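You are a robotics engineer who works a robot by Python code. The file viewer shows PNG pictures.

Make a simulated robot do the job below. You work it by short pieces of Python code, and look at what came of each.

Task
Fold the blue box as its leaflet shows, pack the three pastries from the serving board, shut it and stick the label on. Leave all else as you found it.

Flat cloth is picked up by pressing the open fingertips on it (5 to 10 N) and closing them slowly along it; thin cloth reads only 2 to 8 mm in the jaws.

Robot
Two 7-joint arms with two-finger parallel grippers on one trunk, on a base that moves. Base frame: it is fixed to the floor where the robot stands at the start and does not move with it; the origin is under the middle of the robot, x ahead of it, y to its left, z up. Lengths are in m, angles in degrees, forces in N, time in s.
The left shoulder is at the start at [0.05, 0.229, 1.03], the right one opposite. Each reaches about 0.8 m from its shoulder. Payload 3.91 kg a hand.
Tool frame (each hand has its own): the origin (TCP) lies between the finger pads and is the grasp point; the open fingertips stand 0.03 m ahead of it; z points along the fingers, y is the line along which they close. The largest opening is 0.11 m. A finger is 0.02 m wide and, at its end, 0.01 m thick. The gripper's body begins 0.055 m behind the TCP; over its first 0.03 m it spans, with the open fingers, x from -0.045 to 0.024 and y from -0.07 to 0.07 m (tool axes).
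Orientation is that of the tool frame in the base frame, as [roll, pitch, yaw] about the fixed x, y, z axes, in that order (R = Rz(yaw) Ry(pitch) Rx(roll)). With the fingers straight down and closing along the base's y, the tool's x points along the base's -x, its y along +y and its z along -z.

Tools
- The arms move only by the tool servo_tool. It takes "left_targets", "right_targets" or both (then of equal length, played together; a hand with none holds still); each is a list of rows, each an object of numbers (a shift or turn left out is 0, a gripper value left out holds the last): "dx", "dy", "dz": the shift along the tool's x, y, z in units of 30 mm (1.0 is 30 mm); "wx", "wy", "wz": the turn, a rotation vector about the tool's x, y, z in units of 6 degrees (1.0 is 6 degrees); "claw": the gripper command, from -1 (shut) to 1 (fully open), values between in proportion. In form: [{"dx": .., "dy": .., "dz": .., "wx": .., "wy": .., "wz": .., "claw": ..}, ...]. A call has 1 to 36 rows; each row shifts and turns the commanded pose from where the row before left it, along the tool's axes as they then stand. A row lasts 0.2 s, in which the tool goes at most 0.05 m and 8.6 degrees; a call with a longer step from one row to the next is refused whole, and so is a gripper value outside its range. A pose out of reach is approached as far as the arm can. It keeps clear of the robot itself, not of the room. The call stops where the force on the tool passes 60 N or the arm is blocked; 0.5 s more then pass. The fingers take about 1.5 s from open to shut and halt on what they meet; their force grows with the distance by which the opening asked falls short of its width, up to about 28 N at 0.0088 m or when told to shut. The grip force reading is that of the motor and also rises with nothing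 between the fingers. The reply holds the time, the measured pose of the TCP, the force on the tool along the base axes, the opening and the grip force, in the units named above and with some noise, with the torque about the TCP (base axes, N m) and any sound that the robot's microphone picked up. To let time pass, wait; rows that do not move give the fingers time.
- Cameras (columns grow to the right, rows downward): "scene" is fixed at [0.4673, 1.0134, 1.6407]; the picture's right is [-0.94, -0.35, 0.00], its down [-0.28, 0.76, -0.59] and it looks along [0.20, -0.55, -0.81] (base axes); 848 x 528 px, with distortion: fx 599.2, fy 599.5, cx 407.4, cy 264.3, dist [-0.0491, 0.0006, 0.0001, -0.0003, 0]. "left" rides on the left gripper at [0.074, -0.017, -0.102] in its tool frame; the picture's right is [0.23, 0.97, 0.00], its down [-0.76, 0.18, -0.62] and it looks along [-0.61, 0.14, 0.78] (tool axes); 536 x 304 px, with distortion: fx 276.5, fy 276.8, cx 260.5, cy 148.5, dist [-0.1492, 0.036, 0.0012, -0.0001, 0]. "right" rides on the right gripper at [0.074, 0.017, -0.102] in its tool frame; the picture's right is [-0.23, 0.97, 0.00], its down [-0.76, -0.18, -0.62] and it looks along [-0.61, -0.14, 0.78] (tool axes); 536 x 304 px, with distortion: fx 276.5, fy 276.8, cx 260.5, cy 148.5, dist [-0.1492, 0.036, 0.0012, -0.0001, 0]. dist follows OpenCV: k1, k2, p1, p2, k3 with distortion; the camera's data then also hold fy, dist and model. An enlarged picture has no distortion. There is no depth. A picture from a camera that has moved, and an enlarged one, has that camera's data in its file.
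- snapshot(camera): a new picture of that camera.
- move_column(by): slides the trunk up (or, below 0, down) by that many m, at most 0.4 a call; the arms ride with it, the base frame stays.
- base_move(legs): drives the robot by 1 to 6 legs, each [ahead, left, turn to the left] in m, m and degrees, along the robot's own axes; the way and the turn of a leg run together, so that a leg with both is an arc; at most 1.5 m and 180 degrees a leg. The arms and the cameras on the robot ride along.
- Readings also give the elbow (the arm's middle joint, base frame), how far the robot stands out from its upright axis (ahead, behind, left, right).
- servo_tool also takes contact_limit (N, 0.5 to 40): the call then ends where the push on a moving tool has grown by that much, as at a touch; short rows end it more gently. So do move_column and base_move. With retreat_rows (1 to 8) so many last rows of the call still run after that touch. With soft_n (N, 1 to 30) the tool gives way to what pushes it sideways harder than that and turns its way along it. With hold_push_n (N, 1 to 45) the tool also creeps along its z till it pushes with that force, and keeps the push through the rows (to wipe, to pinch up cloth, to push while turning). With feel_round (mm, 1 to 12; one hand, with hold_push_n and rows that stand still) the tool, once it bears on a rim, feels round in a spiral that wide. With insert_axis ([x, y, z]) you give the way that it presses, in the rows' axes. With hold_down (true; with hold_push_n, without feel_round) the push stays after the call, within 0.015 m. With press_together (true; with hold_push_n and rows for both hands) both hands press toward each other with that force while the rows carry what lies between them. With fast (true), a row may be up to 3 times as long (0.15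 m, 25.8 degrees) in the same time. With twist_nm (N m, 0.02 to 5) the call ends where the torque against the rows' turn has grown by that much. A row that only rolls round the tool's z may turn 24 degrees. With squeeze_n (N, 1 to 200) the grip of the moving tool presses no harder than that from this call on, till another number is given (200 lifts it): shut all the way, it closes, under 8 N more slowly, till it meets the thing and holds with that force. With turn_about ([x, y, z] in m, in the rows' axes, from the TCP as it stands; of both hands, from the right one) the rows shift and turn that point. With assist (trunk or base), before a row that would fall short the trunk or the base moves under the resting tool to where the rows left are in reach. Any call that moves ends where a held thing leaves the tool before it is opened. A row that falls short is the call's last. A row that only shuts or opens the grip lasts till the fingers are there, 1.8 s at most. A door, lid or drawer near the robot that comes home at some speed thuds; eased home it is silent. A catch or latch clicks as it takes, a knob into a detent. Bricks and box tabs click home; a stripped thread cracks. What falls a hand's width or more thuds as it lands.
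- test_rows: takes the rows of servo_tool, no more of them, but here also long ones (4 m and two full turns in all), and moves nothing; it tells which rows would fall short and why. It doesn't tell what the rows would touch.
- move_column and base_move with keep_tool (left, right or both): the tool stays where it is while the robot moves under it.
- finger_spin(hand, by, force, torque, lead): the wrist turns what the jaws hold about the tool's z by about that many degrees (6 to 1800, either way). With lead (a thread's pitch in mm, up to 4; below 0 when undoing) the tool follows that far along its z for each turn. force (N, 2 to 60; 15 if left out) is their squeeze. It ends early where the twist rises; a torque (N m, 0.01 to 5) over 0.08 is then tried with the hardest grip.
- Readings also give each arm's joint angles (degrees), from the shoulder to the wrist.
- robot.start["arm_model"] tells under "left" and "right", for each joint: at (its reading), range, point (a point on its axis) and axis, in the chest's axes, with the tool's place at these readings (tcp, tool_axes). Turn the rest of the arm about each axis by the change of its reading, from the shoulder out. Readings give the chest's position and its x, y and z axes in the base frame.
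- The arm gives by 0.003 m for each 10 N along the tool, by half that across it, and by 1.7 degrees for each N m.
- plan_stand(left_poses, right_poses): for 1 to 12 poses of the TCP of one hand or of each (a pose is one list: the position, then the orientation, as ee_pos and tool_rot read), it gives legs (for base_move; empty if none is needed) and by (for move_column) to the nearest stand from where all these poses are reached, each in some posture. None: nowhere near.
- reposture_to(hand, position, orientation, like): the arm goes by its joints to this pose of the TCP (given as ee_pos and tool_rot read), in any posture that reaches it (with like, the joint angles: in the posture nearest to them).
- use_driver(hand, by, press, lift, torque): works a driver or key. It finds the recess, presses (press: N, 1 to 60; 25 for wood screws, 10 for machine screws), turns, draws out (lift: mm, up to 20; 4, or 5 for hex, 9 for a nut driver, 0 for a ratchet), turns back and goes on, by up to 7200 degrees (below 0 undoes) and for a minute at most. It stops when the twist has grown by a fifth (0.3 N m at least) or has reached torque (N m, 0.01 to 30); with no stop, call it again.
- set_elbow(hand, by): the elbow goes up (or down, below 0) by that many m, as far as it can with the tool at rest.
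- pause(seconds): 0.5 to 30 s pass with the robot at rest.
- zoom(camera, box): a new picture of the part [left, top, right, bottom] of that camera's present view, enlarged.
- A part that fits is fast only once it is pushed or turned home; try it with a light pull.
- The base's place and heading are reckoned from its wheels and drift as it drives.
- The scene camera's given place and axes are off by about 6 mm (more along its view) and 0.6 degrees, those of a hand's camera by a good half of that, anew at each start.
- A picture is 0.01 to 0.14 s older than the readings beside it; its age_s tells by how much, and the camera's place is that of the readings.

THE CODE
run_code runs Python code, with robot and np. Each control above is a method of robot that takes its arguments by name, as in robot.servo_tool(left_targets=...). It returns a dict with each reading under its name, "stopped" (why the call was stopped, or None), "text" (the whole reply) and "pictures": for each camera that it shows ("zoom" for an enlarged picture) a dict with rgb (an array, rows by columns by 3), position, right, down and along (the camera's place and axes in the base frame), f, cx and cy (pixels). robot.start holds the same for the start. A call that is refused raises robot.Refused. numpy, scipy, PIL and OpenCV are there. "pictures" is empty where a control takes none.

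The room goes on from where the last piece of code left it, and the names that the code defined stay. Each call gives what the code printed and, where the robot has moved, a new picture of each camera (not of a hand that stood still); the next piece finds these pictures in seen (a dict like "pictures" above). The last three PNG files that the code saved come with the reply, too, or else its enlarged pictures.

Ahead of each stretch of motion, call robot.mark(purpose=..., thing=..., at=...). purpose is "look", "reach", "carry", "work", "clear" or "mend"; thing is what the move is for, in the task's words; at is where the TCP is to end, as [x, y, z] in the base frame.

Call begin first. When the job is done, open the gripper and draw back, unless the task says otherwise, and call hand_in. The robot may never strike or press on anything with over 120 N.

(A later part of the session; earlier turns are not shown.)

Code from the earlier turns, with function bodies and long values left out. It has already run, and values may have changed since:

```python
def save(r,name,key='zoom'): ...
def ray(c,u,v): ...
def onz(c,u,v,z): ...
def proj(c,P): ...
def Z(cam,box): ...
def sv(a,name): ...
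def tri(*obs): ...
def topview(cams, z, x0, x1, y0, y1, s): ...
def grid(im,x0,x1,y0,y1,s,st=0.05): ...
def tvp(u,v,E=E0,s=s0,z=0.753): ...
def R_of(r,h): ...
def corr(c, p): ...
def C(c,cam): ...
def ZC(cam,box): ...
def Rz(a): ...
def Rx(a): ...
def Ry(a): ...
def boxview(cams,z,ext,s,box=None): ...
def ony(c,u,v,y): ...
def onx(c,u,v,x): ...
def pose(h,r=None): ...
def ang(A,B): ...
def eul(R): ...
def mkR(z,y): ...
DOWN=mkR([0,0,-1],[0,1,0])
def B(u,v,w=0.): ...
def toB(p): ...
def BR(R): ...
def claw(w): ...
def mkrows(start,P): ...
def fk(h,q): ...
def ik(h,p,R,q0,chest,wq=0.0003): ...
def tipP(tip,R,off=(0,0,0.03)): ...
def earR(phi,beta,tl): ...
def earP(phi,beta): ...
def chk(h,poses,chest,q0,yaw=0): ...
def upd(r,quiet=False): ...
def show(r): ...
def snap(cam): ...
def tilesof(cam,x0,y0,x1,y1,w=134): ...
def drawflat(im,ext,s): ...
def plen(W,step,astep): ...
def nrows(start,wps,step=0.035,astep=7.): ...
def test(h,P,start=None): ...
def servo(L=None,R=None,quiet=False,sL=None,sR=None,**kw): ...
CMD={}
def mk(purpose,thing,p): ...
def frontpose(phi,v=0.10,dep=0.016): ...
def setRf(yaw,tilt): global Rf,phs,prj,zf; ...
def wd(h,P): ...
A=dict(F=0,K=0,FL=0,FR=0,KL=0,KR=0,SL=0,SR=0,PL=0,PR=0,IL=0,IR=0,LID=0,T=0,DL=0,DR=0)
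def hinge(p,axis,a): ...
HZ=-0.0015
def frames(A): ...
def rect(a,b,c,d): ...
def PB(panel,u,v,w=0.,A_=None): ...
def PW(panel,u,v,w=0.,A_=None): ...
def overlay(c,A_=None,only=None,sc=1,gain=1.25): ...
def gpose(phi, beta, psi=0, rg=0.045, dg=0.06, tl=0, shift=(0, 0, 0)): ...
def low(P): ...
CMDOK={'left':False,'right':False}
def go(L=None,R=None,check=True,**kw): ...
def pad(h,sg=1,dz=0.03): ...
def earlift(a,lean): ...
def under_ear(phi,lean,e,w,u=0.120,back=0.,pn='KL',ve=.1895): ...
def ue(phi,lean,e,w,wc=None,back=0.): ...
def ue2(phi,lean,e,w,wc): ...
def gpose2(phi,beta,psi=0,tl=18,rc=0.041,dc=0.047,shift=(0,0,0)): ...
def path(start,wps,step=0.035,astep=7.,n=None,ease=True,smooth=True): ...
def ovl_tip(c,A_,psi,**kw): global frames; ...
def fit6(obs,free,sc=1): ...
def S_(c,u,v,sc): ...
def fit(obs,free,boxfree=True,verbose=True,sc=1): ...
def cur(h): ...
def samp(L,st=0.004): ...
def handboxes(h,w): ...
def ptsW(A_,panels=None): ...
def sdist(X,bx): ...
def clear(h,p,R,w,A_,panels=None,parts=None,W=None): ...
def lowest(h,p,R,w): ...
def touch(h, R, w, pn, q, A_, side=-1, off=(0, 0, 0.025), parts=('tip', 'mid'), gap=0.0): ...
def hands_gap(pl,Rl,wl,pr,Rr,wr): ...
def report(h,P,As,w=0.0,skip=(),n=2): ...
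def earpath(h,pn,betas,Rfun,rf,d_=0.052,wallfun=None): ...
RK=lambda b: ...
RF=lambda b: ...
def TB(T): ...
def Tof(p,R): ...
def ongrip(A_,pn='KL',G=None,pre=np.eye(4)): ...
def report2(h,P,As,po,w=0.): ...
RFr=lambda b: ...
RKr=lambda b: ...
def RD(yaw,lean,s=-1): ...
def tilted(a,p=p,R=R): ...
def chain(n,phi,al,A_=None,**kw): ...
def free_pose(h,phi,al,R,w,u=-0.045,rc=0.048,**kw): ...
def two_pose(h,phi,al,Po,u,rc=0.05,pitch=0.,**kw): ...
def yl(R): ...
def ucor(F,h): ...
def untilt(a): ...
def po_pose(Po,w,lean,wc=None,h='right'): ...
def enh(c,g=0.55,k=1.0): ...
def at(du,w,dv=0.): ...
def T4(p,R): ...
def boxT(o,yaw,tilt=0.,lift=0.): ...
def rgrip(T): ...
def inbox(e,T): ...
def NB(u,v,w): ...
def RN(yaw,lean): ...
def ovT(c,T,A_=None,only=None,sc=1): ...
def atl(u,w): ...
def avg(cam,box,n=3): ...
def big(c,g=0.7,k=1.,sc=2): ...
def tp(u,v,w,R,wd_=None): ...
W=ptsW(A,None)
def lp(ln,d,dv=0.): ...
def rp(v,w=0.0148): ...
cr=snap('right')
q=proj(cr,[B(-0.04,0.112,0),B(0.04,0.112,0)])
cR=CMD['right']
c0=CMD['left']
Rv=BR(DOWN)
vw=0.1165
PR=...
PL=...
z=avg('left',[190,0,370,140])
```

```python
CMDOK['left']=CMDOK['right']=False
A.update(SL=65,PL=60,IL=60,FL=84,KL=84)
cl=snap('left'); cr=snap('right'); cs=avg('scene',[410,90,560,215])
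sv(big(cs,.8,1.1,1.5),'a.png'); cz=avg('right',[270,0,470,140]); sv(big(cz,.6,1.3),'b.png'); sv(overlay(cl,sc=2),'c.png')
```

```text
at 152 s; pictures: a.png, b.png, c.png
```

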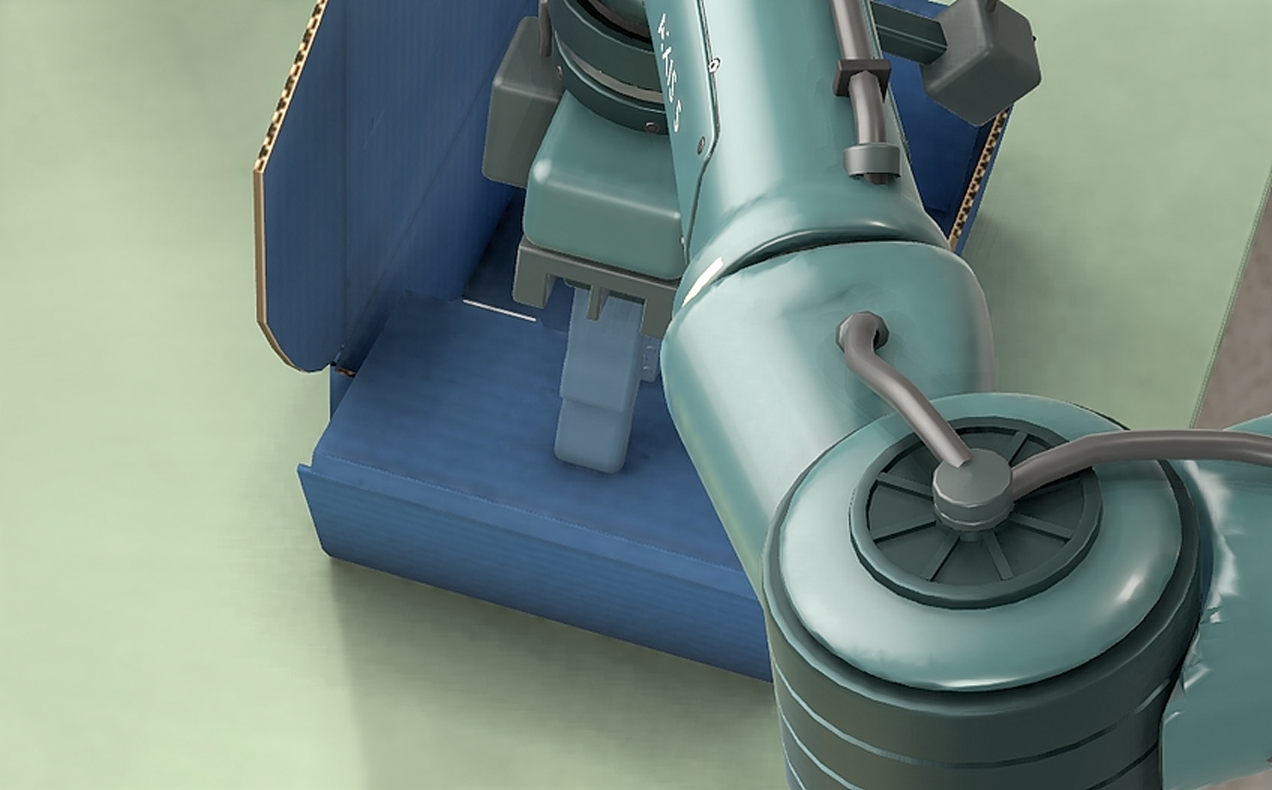

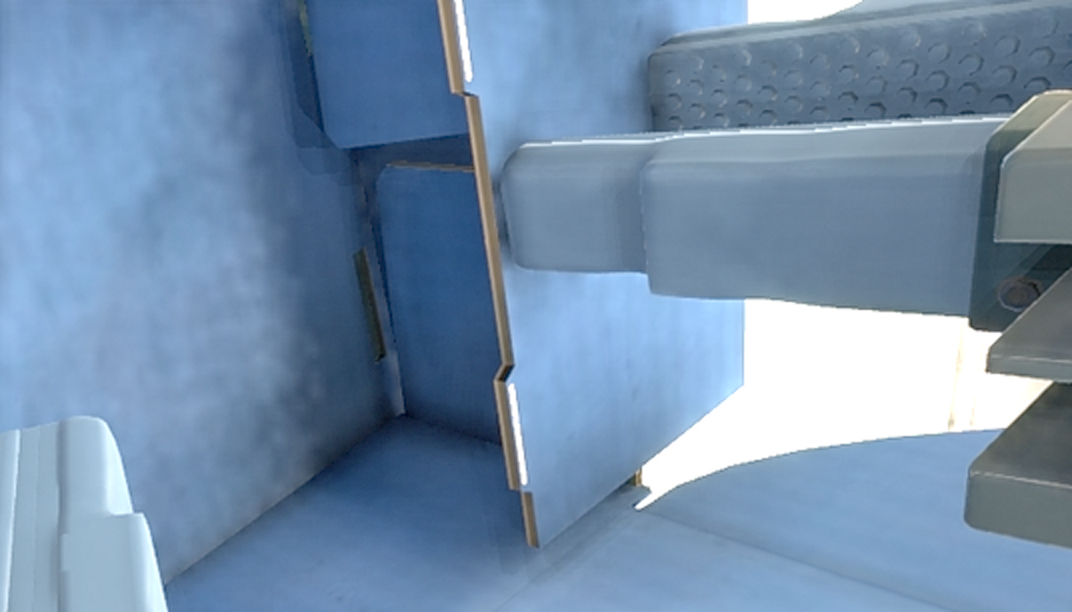

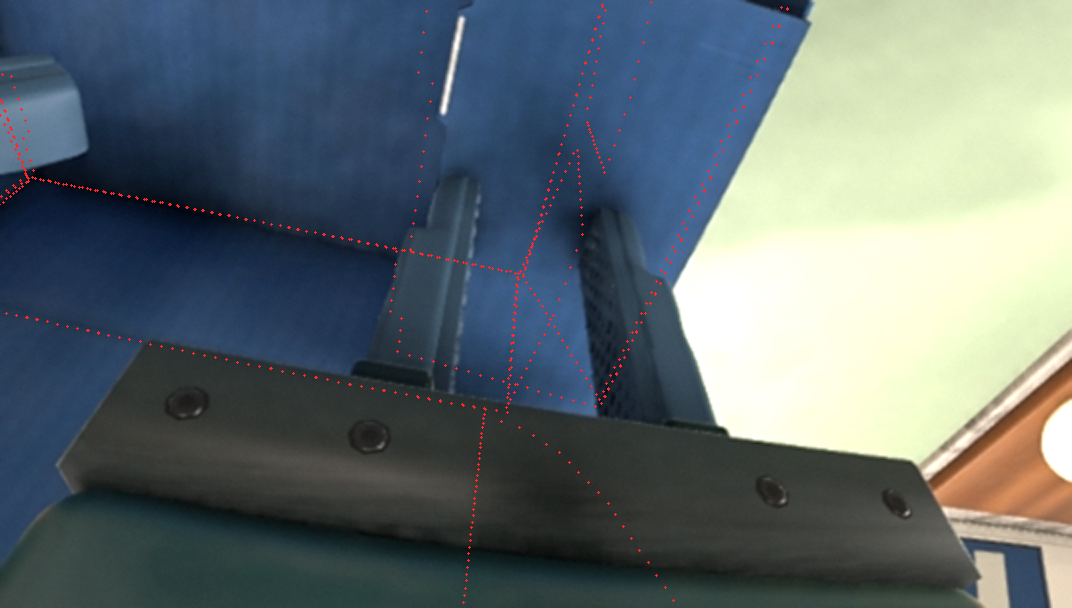

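```python
o=[S_(cs,*p,1.5)+(pn,q) for p,pn,q in [((298,465),'SL',(.078,.1975,-.002)),((329,555),'base',(.078,.1215,-.002)),((410,291),'IL',(.071,.279,-.003)),((332,366),'K',(.1545,.118,HZ))]]
o+=[S_(cz,*p,2)+(pn,q) for p,pn,q in [((533,547),'IL',(.071,.279,HZ)),((500,381),'IL',(.028,.282,HZ)),((513,488),'IL',(.053,.282,HZ)),((455,92),'IL',(-.028,.282,HZ)),((354,252),'base',(.025,.112,0)),((376,360),'base',(.057,.112,0)),((332,147),'FL',(-.084,.19,0)),((388,166),'KL',(.084,.19,0))]]
o+=[S_(cl,*p,2)+(pn,q) for p,pn,q in [((808,20),'IL',(-.074,.2045,-.003)),((472,3),'IL',(-.055,.279,-.003)),((446,124),'IL',(-.026,.279,-.003))]]
o+=[S_(cr,*p,1)+(pn,q) for p,pn,q in [((3,92),'F',(-.154,-.118,HZ))]]
fit(o,['SL','PL','IL','FL','KL','K'])
sv(overlay(cz,sc=2,gain=2),'b.png'); sv(overlay(cs,sc=1.5),'a.png'); sv(overlay(cr,sc=2,gain=2),'c.png')
print(pad('left',-1),pad('left',1))
for v in(.1975,.2045,.279): print(PB('IL' if v>.2 else 'SL',0,v,HZ))
```

```text
box [0.6099 0.0619 0.    ] -1.44 {'SL': 64.0, 'PL': 43.8, 'IL': 72.9, 'FL': 103.4, 'KL': 89.3, 'K': 86.5} res mm [ 1.4  0.5 -0.3 -0.2 -0.7  0.4  0.2 -0.4  0.2  0.4 -0.3  0.8  0.3  0.2 -0.2 -0.7  2.1  0.1  2.8  0.7 -0.1 -0.2  0.1  0.2  0.8 -0.3 -0.6  0.1 -0.  -0.4 -5.7
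 -0.1]
[-0.0036  0.0929  0.0779] [-0.0043  0.1237  0.0773]
[0.     0.1542 0.0677]
[0.     0.1521 0.0744]
[0.     0.0776 0.0734]
at 152 s; pictures: b.png, a.png, c.png
```

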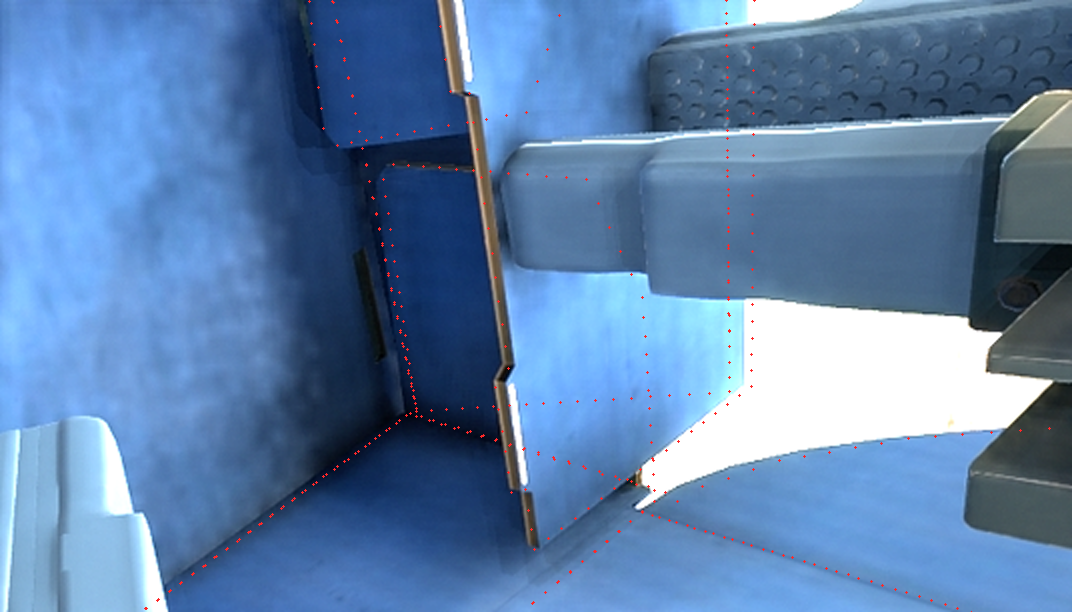

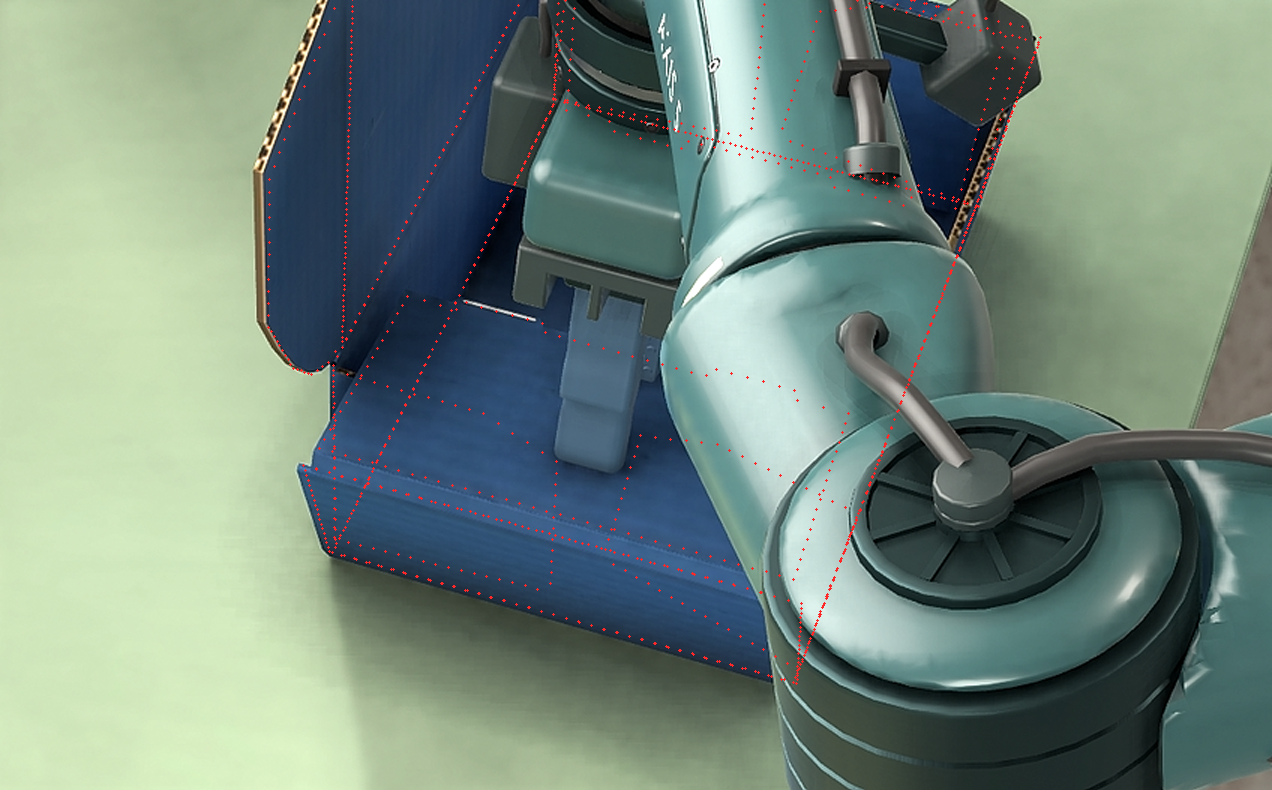

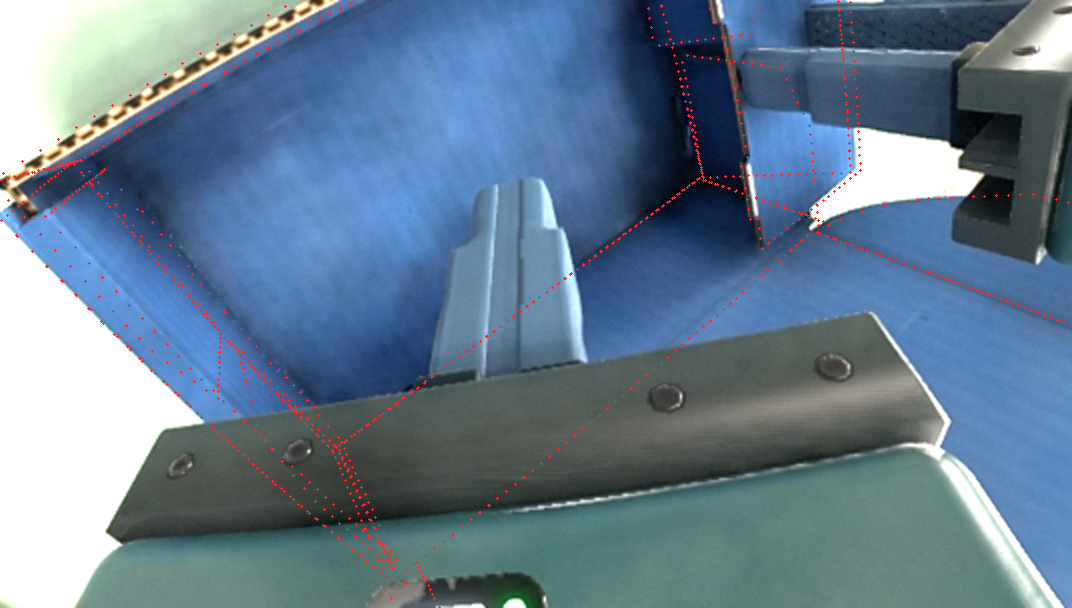

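```python
def chain(n,phi,al,A_=None,**kw): return dict(A_ or A,**{'S'+n:phi,'P'+n:al*.38,'I'+n:al*.62},**kw)
def pp(Pi,Po,pitch,wc=None):
    Pi=np.array(Pi,float);Po=np.array(Po,float); y=Po-Pi; w=np.linalg.norm(y); y/=w
    z=np.array([np.tan(np.radians(pitch)),0,-1.]); z=z-y*(z@y); R=BR(mkR(z,y)); return (B(*((Pi+Po)/2))-R[:,2]*0.0298,R,w if wc is None else wc)
A['F']=84.5
S0=[pp((-.003,.097,.081),(-.003,.140,.082),2),pp((0,.101,.083),(0,.160,.085),5),pp((.004,.103,.0835),(.004,.177,.083),8),pp((.008,.103,.0835),(.008,.178,.073),11),pp((.011,.102,.083),(.011,.174,.062),13),pp((.014,.100,.082),(.014,.164,.053),15)]
def wallpt(ph,w,u): return (u,0.1205+0.0018/np.sin(np.radians(ph))+(w+0.0015)/np.tan(np.radians(ph)),w)
CO=[(67,109,.049,.017,16,.054),(73,103,.048,.019,17,.054),(79,97,.048,.021,18,.054),(85,92,.047,.023,19,.054),(90,90,.046,.025,20,.054),(90,99,.043,.027,20,.054),(90,110,.039,.029,21,.055),(90,122,.034,.031,21,.057),(90,133,.028,.033,22,.06),(90,143,.022,.034,22,.063),(90,152,.017,.035,22,.066)]
TW=[two_pose('left',ph,al,wallpt(ph,w,u),u,rc=rc,pitch=pt,FL=92,KL=90) for ph,al,w,u,pt,rc in CO]
# right hand: press the floor
Rh=RD(0,30)@Rz(12); hold=tp(-0.005,0.0,0.0058,Rh,0.); print('hold',clear('right',*hold,A)[:4])
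for e in S0: 
    cs_=clear('left',*e,A); print('w %.3f'%e[2],yl(e[1]),cs_[:3],hands_gap(*e,*hold))
for e,a in TW:
    cs_=clear('left',*e,a); print((a['SL'],round(a['PL']+a['IL'])),'w %.3f'%e[2],yl(e[1]),[(round(c[0]*1000),c[1],c[2]) for c in cs_[:4]],hands_gap(*e,*hold))
def pinch(w,wc,h=0.0135,lean=0,u=0.036): return pp((u,0.1222-w*np.cos(np.radians(lean)),h+w*np.sin(np.radians(lean))),(u,0.1222,h),22,wc)
Af=chain('L',90,180,FL=90,KL=90)
for h in(0.0135,0.006):
    e=pinch(.01,0.,h); print(h,[(round(c[0]*1000),c[1],c[2]) for c in clear('left',e[0],e[1],.01,Af) if not c[2].startswith(('tip','mid')) or c[1]=='base'][:8],hands_gap(e[0],e[1],.01,*hold))
PL=S0+[e for e,a in TW]+[pinch(.01,0.)]
test('left',PL,pose('left')); print(wd('left',PL))
```

```text
hold [(np.float64(-0.0015), 'IR', 'rail'), (np.float64(-0.0015), 'PR', 'rail'), (np.float64(0.0008), 'base', 'tip-'), (np.float64(0.0044), 'SR', 'rail')]
w 0.043 (0, 1) [(np.float64(0.0055), 'IL', 'tip-'), (np.float64(0.006), 'IL', 'tip+'), (np.float64(0.0063), 'PL', 'tip+')] (np.float64(0.065), 'rail')
w 0.059 (0, 2) [(np.float64(0.0067), 'IL', 'tip-'), (np.float64(0.0111), 'IL', 'tip+'), (np.float64(0.0111), 'PL', 'tip+')] (np.float64(0.073), 'rail')
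w 0.074 (0, 0) [(np.float64(0.007), 'IL', 'tip-'), (np.float64(0.0179), 'FL', 'tip-'), (np.float64(0.0227), 'KL', 'tip-')] (np.float64(0.076), 'rail')
w 0.076 (0, -8) [(np.float64(0.0065), 'IL', 'tip-'), (np.float64(0.0194), 'FL', 'tip-'), (np.float64(0.0217), 'KL', 'tip-')] (np.float64(0.08), 'rail')
w 0.075 (0, -16) [(np.float64(0.0057), 'IL', 'tip-'), (np.float64(0.0191), 'PL', 'tip+'), (np.float64(0.0191), 'SL', 'tip+')] (np.float64(0.082), 'rail')
w 0.070 (0, -24) [(np.float64(0.0046), 'IL', 'tip-'), (np.float64(0.0135), 'PL', 'tip+'), (np.float64(0.0135), 'SL', 'tip+')] (np.float64(0.083), 'rail')
(67, 109) w 0.060 (0, -35) [(0, 'IL', 'tip-'), (0, 'SL', 'tip+'), (4, 'SL', 'mid+'), (5, 'PL', 'mid+')] (np.float64(0.079), 'rail')
(73, 103) w 0.064 (0, -37) [(0, 'SL', 'tip+'), (0, 'IL', 'tip-'), (6, 'SL', 'mid+'), (9, 'PL', 'mid+')] (np.float64(0.071), 'rail')
(79, 97) w 0.067 (0, -37) [(-1, 'SL', 'tip+'), (0, 'IL', 'tip-'), (8, 'SL', 'mid+'), (11, 'KL', 'tip+')] (np.float64(0.063), 'rail')
(85, 92) w 0.070 (0, -36) [(0, 'SL', 'tip+'), (0, 'IL', 'tip-'), (6, 'KL', 'tip+'), (9, 'SL', 'mid+')] (np.float64(0.055), 'rail')
(90, 90) w 0.072 (0, -33) [(-1, 'SL', 'tip+'), (0, 'IL', 'tip-'), (2, 'KL', 'tip+'), (9, 'SL', 'mid+')] (np.float64(0.049), 'rail')
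(90, 99) w 0.069 (0, -29) [(0, 'SL', 'tip+'), (0, 'IL', 'tip-'), (2, 'KL', 'tip+'), (8, 'SL', 'mid+')] (np.float64(0.05), 'rail')
(90, 110) w 0.065 (0, -24) [(0, 'SL', 'tip+'), (0, 'IL', 'tip-'), (2, 'KL', 'tip+'), (7, 'SL', 'mid+')] (np.float64(0.053), 'rail')
(90, 122) w 0.060 (0, -19) [(-1, 'SL', 'tip+'), (0, 'IL', 'tip-'), (3, 'KL', 'tip+'), (6, 'SL', 'mid+')] (np.float64(0.05), 'rail')
(90, 133) w 0.054 (0, -14) [(0, 'SL', 'tip+'), (0, 'IL', 'tip-'), (3, 'KL', 'tip+'), (4, 'SL', 'mid+')] (np.float64(0.042), 'rail')
(90, 143) w 0.048 (0, -10) [(0, 'SL', 'tip+'), (0, 'IL', 'tip-'), (3, 'KL', 'tip+'), (3, 'SL', 'mid+')] (np.float64(0.04), 'rail')
(90, 152) w 0.041 (0, -7) [(0, 'IL', 'tip-'), (0, 'SL', 'tip+'), (2, 'SL', 'mid+'), (3, 'KL', 'tip+')] (np.float64(0.04), 'rail')
0.0135 [(0, 'PL', 'fb+'), (0, 'SL', 'fb+'), (0, 'IL', 'fb-'), (0, 'PL', 'fb-'), (4, 'IL', 'rail'), (4, 'PL', 'rail'), (6, 'SL', 'rail'), (7, 'IL', 'fb+')] (np.float64(0.045), 'rail')
0.006 [(-3, 'IL', 'rail'), (-3, 'PL', 'rail'), (-1, 'SL', 'rail'), (0, 'PL', 'fb+'), (0, 'SL', 'fb+'), (0, 'IL', 'fb-'), (0, 'PL', 'fb-'), (2, 'base', 'tip-')] (np.float64(0.045), 'rail')
left 18 every row is in reach
[0.425 0.414 0.402 0.391 0.384 0.38  0.38  0.378 0.376 0.375 0.375 0.38  0.384 0.391 0.396 0.402 0.408 0.413]
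at 152 s; pictures: scene
```

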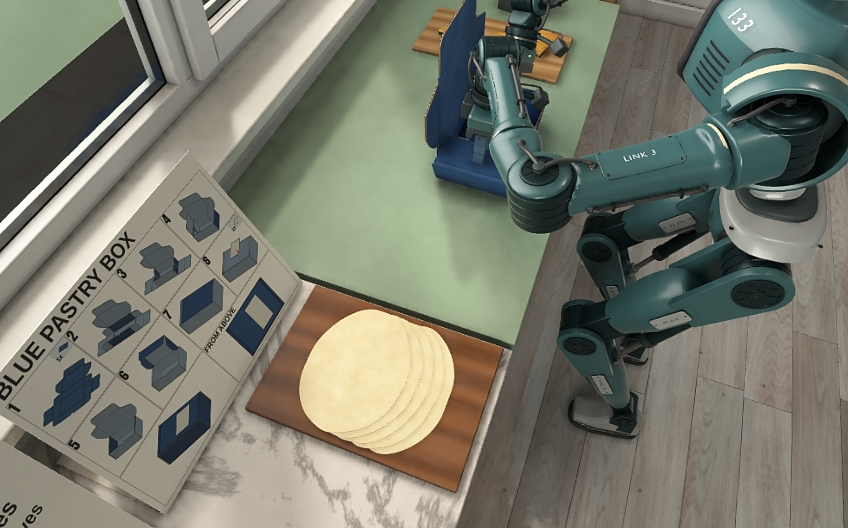

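```python
W=ptsW(A,None); Ls=[e for e,a in TW[3::2]]+[pinch(.02,.02),pinch(.01,0.01,0.006)]
res=[]
for ln in (10,15,20,25,30,35):
  for v in (-0.03,-0.015,0,0.015):
    for sp in (0,12,25):
        Rq=RD(0,ln)@Rz(sp); e=tp(0.0,v,0.005,Rq,0.)
        c=[c for c in clear('right',*e,A,W=W) if not c[2].startswith(('tip','mid'))][0]
        if c[0]<0.012: continue
        g=min(hands_gap(*l,*e)[0] for l in Ls); res.append((min(g*.6,c[0]),ln,v,sp,g,c))
for x in sorted(res,key=lambda x:-x[0])[:6]: print(x)
```

```text
(np.float64(0.0154), 15, -0.015, 0, np.float64(0.031), (np.float64(0.0154), 'IR', 'rail'))
(np.float64(0.015), 20, 0, 0, np.float64(0.025), (np.float64(0.021), 'IR', 'rail'))
(np.float64(0.0145), 30, 0.015, 0, np.float64(0.028), (np.float64(0.0145), 'IR', 'rail'))
(np.float64(0.0138), 10, -0.015, 0, np.float64(0.023), (np.float64(0.0233), 'IR', 'rail'))
(np.float64(0.013199999999999998), 20, 0, 12, np.float64(0.022), (np.float64(0.0174), 'IR', 'rail'))
(np.float64(0.0126), 20, 0, 25, np.float64(0.021), (np.float64(0.0165), 'IR', 'rail'))
at 152 s; pictures: none, as the robot has not moved
```

```python
Rh=RD(0,16); hold=tp(-0.005,-0.016,0.0025,Rh,0.); print(clear('right',*hold,A)[:3])
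PR=path(pose('right'),[tp(-0.008,-0.016,0.045,RD(0,20),0.),tp(-0.005,-0.016,0.010,Rh,0.)],n=4)+[tp(-0.005,-0.016,0.003,Rh,0.),tp(-0.005,-0.016,-0.002,Rh,0.)]
for e,f in zip(S0,PR): print(clear('right',*f,A,W=W)[0],hands_gap(*e,*f))
mk('mend','left side wall of the blue box',S0[-1][0])
r=go(L=S0+[S0[-1]],R=PR)
cl=snap('left'); cr=snap('right'); cs=avg('scene',[410,90,560,215])
sv(overlay(cs,sc=1.5),'a.png'); sv(overlay(cr,sc=2,gain=1.8),'b.png'); sv(overlay(cl,sc=2),'c.png')
```

```text
[(np.float64(0.0002), 'base', 'tip-'), (np.float64(0.0027), 'base', 'tip+'), (np.float64(0.0121), 'IR', 'rail')]
(np.float64(0.0424), 'IR', 'rail') (np.float64(0.061), 'rail')
(np.float64(0.0352), 'IR', 'rail') (np.float64(0.062), 'rail')
(np.float64(0.0188), 'IR', 'rail') (np.float64(0.071), 'rail')
(np.float64(0.0075), 'base', 'tip-') (np.float64(0.073), 'rail')
(np.float64(0.0007), 'base', 'tip-') (np.float64(0.075), 'rail')
(np.float64(-0.0035), 'base', 'tip-') (np.float64(0.073), 'rail')
t=153.3 stopped=None
 l tcp [0.6159 0.2057 0.8546] tipB [0.0107 0.1317 0.0655] rot [-154.2, 14.7, -174.6] F [-2.3, 2.3, 4.6] T [-0.13, 0.03, -0.13] w 0.0702 g 0.0 q [ 63  50 -78 111  69 -58  62]
 r tcp [0.605 0.039 0.792] tipB [-0.0041 -0.0147  0.0002] rot [163.8, 0.5, 178.7] F [0.3, -0.7, 10.1] T [-0.03, -0.03, -0.01] w 0.0000 g 21.8 q [  66   28  -88   93 -105   67 -114]
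 left joints allow a turn about the tool's z of: [240.0, -160.0] | right joints allow a turn about the tool's z of: [320.0, -60.0] | stops so far: 1, the hardest at 73 N
  miss left [-3.2  0.1 -1.9] mm 0.6 deg
  miss right [0.7 1.2 2.2] mm 0.6 deg
at 153 s; pictures: scene, right, left, a.png, b.png, c.png
```

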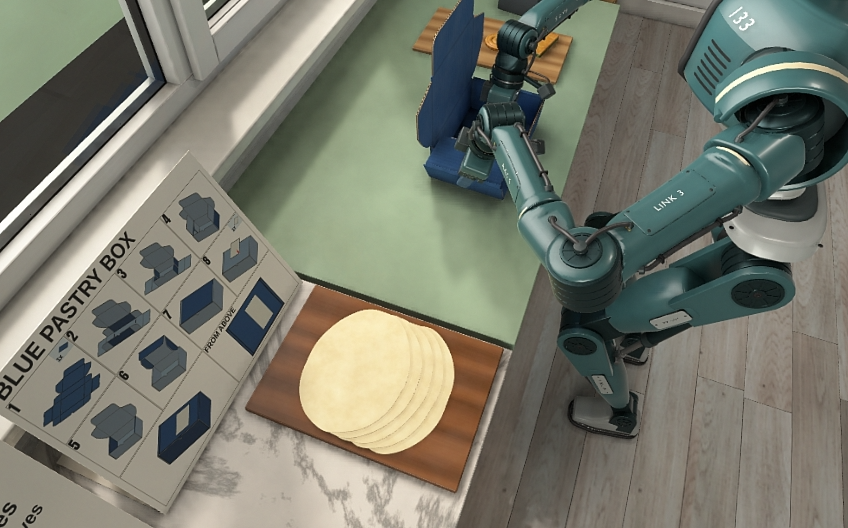

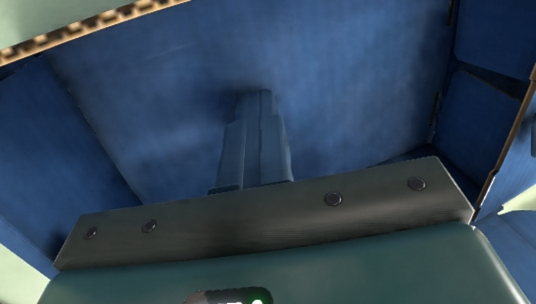

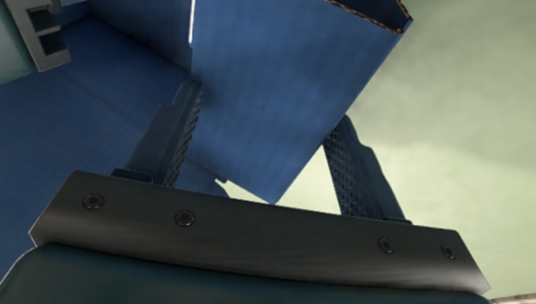

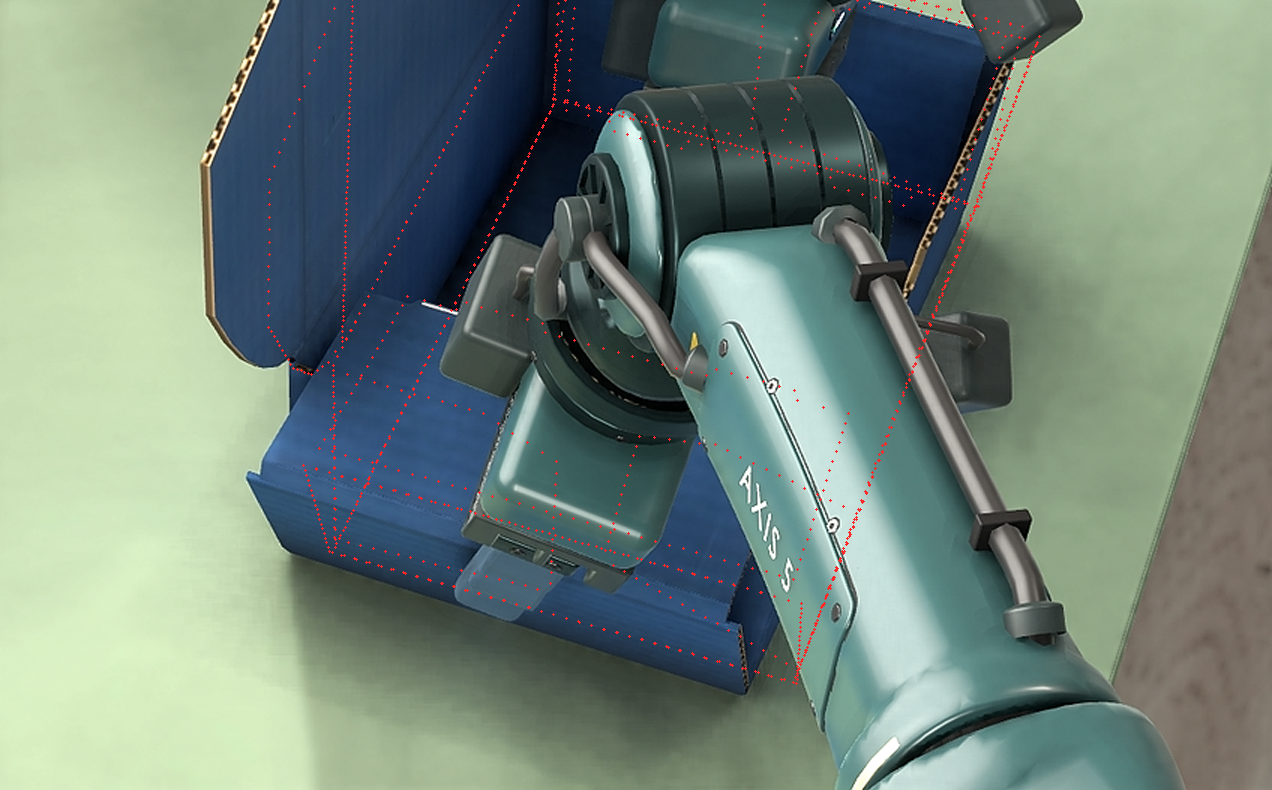

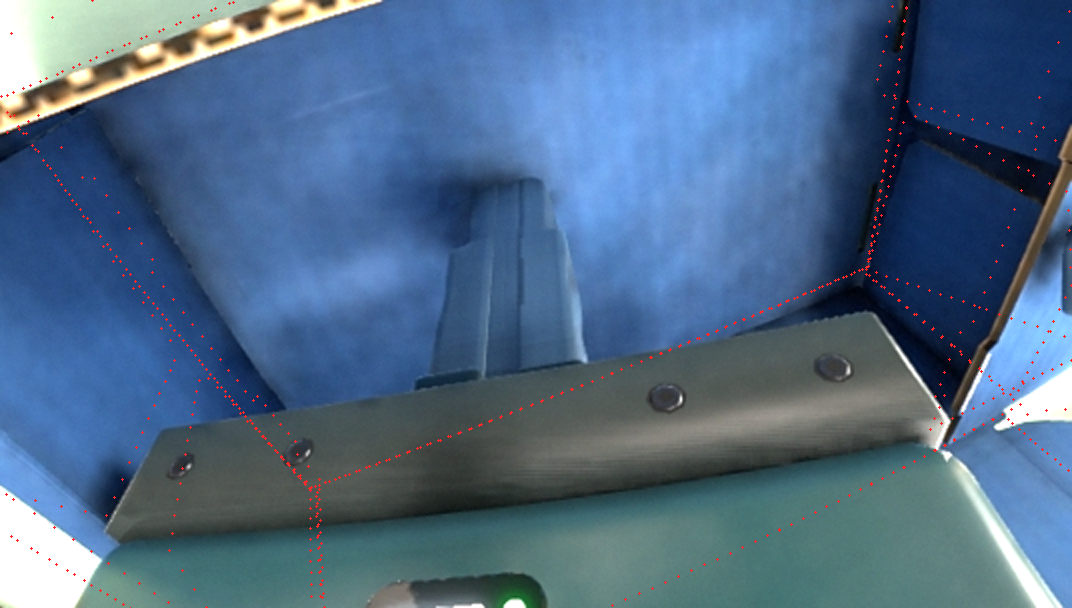

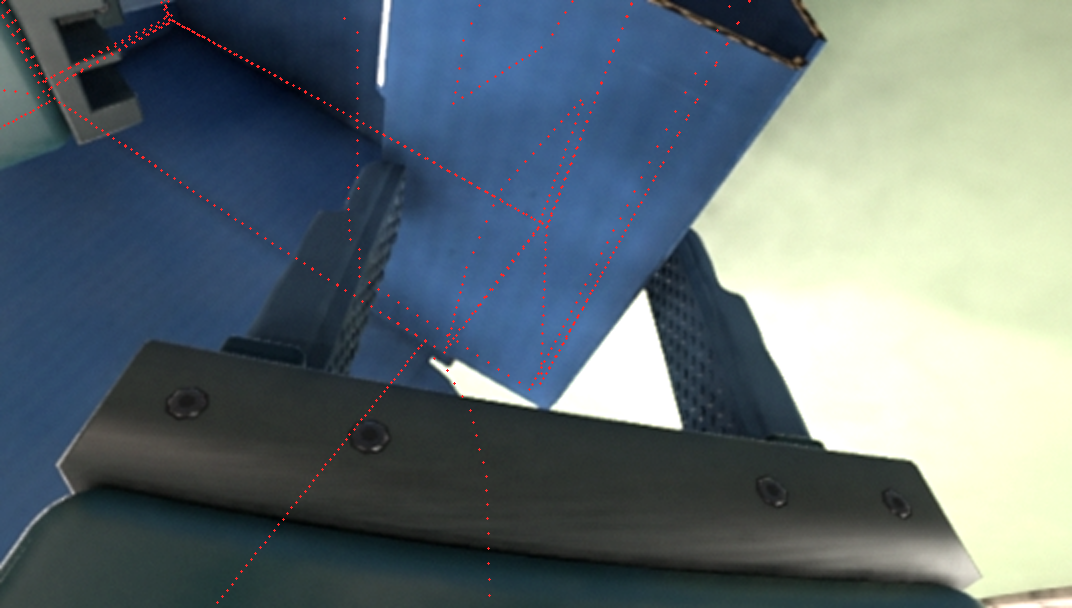

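```python
o=[S_(cs,*p,1.5)+(pn,q) for p,pn,q in [((247,476),'SL',(.078,.1975,-.002)),((287,550),'base',(.078,.1215,-.002)),((746,693),'base',(-.078,.1215,-.002)),((740,625),'SL',(-.078,.1975,HZ)),((291,359),'K',(.1545,.118,HZ)),((370,293),'IL',(.071,.279,-.003))]]
o+=[S_(cl,*p,2)+(pn,q) for p,pn,q in [((824,41),'SL',(-.078,.1975,-.003)),((803,66),'IL',(-.074,.2045,HZ)),((547,408),'IL',(.074,.2045,-.003)),((385,98),'IL',(-.026,.279,-.003))]]
o+=[S_(cr,*p,2)+(pn,q) for p,pn,q in [((874,184),'base',(.025,.112,0)),((859,250),'base',(.057,.112,0)),((985,345),'IL',(.028,.282,HZ)),((1062,158),'IL',(-.028,.282,HZ)),((913,115),'FL',(-.084,.19,0)),((918,137),'KL',(.084,.19,0))]]
fit(o,['SL','PL','IL','FL','KL','K'])
sv(overlay(cs,sc=1.5),'a.png'); sv(overlay(cr,sc=2,gain=1.8),'b.png'); sv(overlay(cl,sc=2),'c.png')
print(pad('left',-1),pad('left',1),toB(pose('right')[0]))
for v in(.1975,.2045,.279): print(PB('IL' if v>.2 else 'SL',0,v,HZ))
print(clear('left',*pose('left'),0.0702,A)[:4],clear('right',*pose('right'),0.,A)[:4])
```

```text
box [0.6174 0.0671 0.    ] -3.7 {'SL': 59.7, 'PL': 49.0, 'IL': 68.7, 'FL': 94.9, 'KL': 88.9, 'K': 86.3} res mm [ 1.5  0.4  1.1 -0.4  1.5  0.3  0.8  1.   0.5 -0.1 -0.7  0.8  0.1  0.3 -2.9  0.1 -2.9  1.7  0.2 -0.7  0.6  1.9  1.1  3.5 -0.8  1.8  1.2 -0.2  0.1  3.1  0.2
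  3.6]
[-0.0005  0.0946  0.0803] [-0.0028  0.1583  0.0507] [-0.0106 -0.0288  0.029 ]
[0.     0.1594 0.065 ]
[0.     0.1571 0.0716]
[0.     0.0827 0.075 ]
[(np.float64(0.0019), 'IL', 'tip-'), (np.float64(0.003), 'PL', 'tip+'), (np.float64(0.003), 'SL', 'tip+'), (np.float64(0.005), 'PL', 'mid+')] [(np.float64(-0.0019), 'base', 'tip-'), (np.float64(0.0003), 'base', 'tip+'), (np.float64(0.0059), 'IR', 'rail'), (np.float64(0.0059), 'PR', 'rail')]
at 153 s; pictures: a.png, b.png, c.png
```

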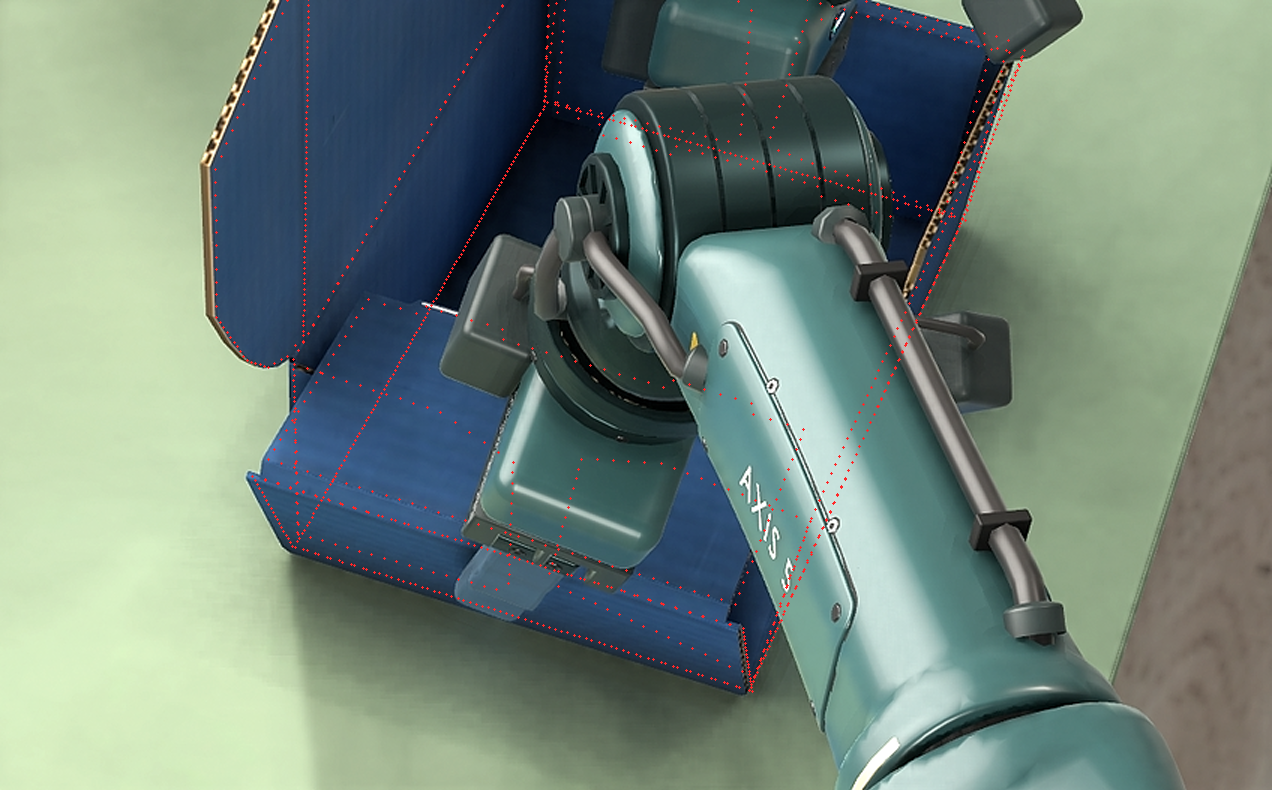

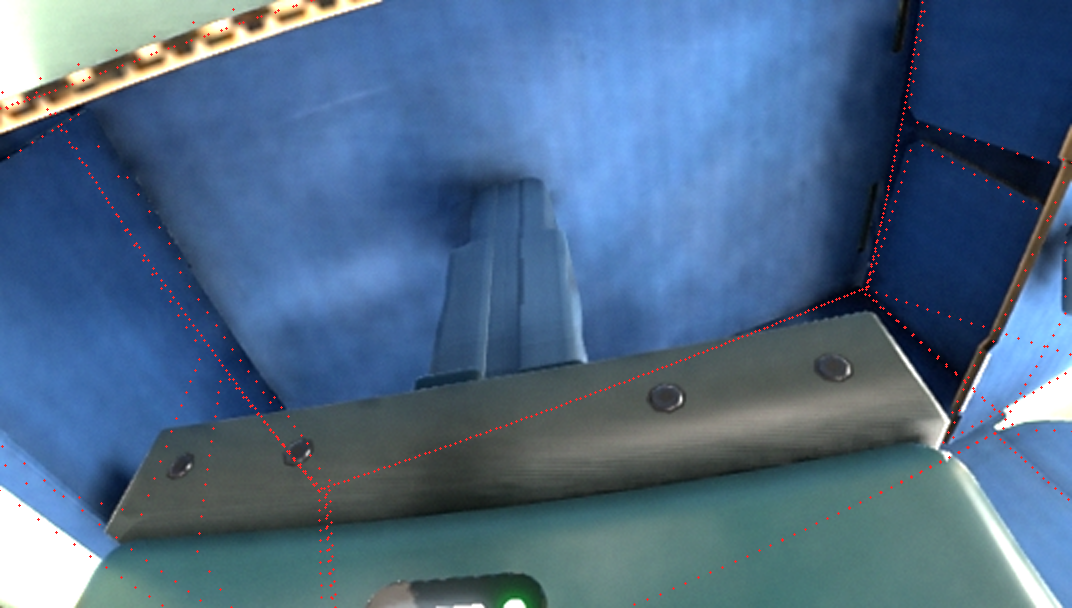

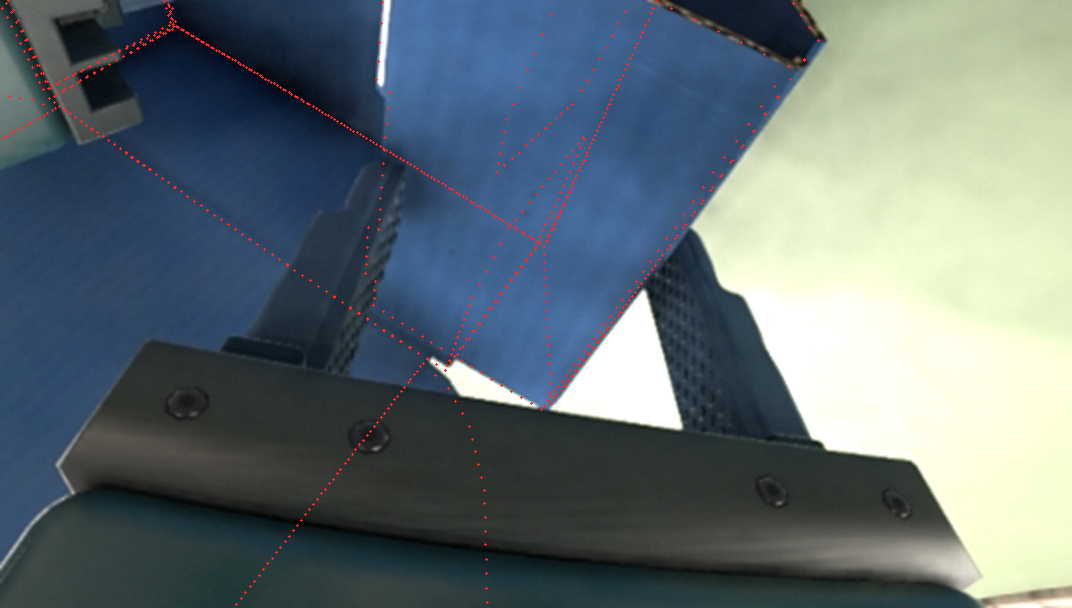

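```python
CO=[(61,112,.049,.002,15,.061),(65,108,.049,.006,16,.060),(71,102,.048,.010,17,.058),(77,97,.048,.014,18,.057),(83,92,.047,.018,19,.056),(88,89,.047,.021,19.5,.055),(90.5,90,.046,.024,20,.055),(90.5,99,.043,.027,20,.055),(90.5,110,.039,.029,21,.056),(90,122,.034,.031,21,.058),(90,133,.028,.033,22,.06),(90,143,.022,.034,22,.063),(90,152,.017,.035,22,.066)]
TW=[two_pose('left',ph,al,wallpt(ph,w,u),u,rc=rc,pitch=pt,FL=92,KL=90) for ph,al,w,u,pt,rc in CO]
P=[e for e,a in TW[:8]]; print([round(ang(a[1],b[1]),1) for a,b in zip([pose('left')]+P[:-1],P)],[round(e[2],3) for e in P])
P=path(pose('left'),[P[0]],n=2)+P[1:]+[P[-1]]
CMDOK['left']=False
mk('mend','left side wall of the blue box',P[-1][0])
r=go(L=P); A.update(TW[7][1])
cl=snap('left'); cr=snap('right'); cs=avg('scene',[410,90,560,215])
sv(overlay(cs,sc=1.5),'a.png'); sv(overlay(cr,sc=2,gain=1.8),'b.png'); sv(overlay(cl,sc=2),'c.png'); print(pad('left',-1),pad('left',1))
```

```text
[np.float64(7.6), np.float64(2.6), np.float64(3.9), np.float64(1.2), np.float64(1.2), np.float64(2.0), np.float64(2.5), np.float64(4.2)] [np.float64(0.064), np.float64(0.065), np.float64(0.067), np.float64(0.069), np.float64(0.071), np.float64(0.072), np.float64(0.072), np.float64(0.07)]
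t=155.5 stopped=None
 l tcp [0.6415 0.1715 0.8451] tipB [0.0289 0.0931 0.0575] rot [-150.7, 19.9, -172.5] F [-1.0, 6.1, 2.5] T [0.28, 0.09, 0.05] w 0.0699 g 2.2 q [ 60  44 -77 107  60 -54  66]
 r tcp [0.6052 0.039  0.7929] tipB [-0.0104 -0.0206  0.001 ] rot [164.1, 0.6, 178.5] F [1.3, -3.3, 9.6] T [-0.03, -0.03, -0.02] w 0.0000 g 22.2 q [  66   28  -88   93 -105   68 -114]
 left joints allow a turn about the tool's z of: [290.0, -150.0] | stops so far: 1, the hardest at 73 N
  miss left [ 1.7  1.4 -1.6] mm 1.0 deg
[0.0291 0.0621 0.0736] [0.0286 0.1241 0.0414]
at 156 s; pictures: scene, left, a.png, b.png, c.png
```

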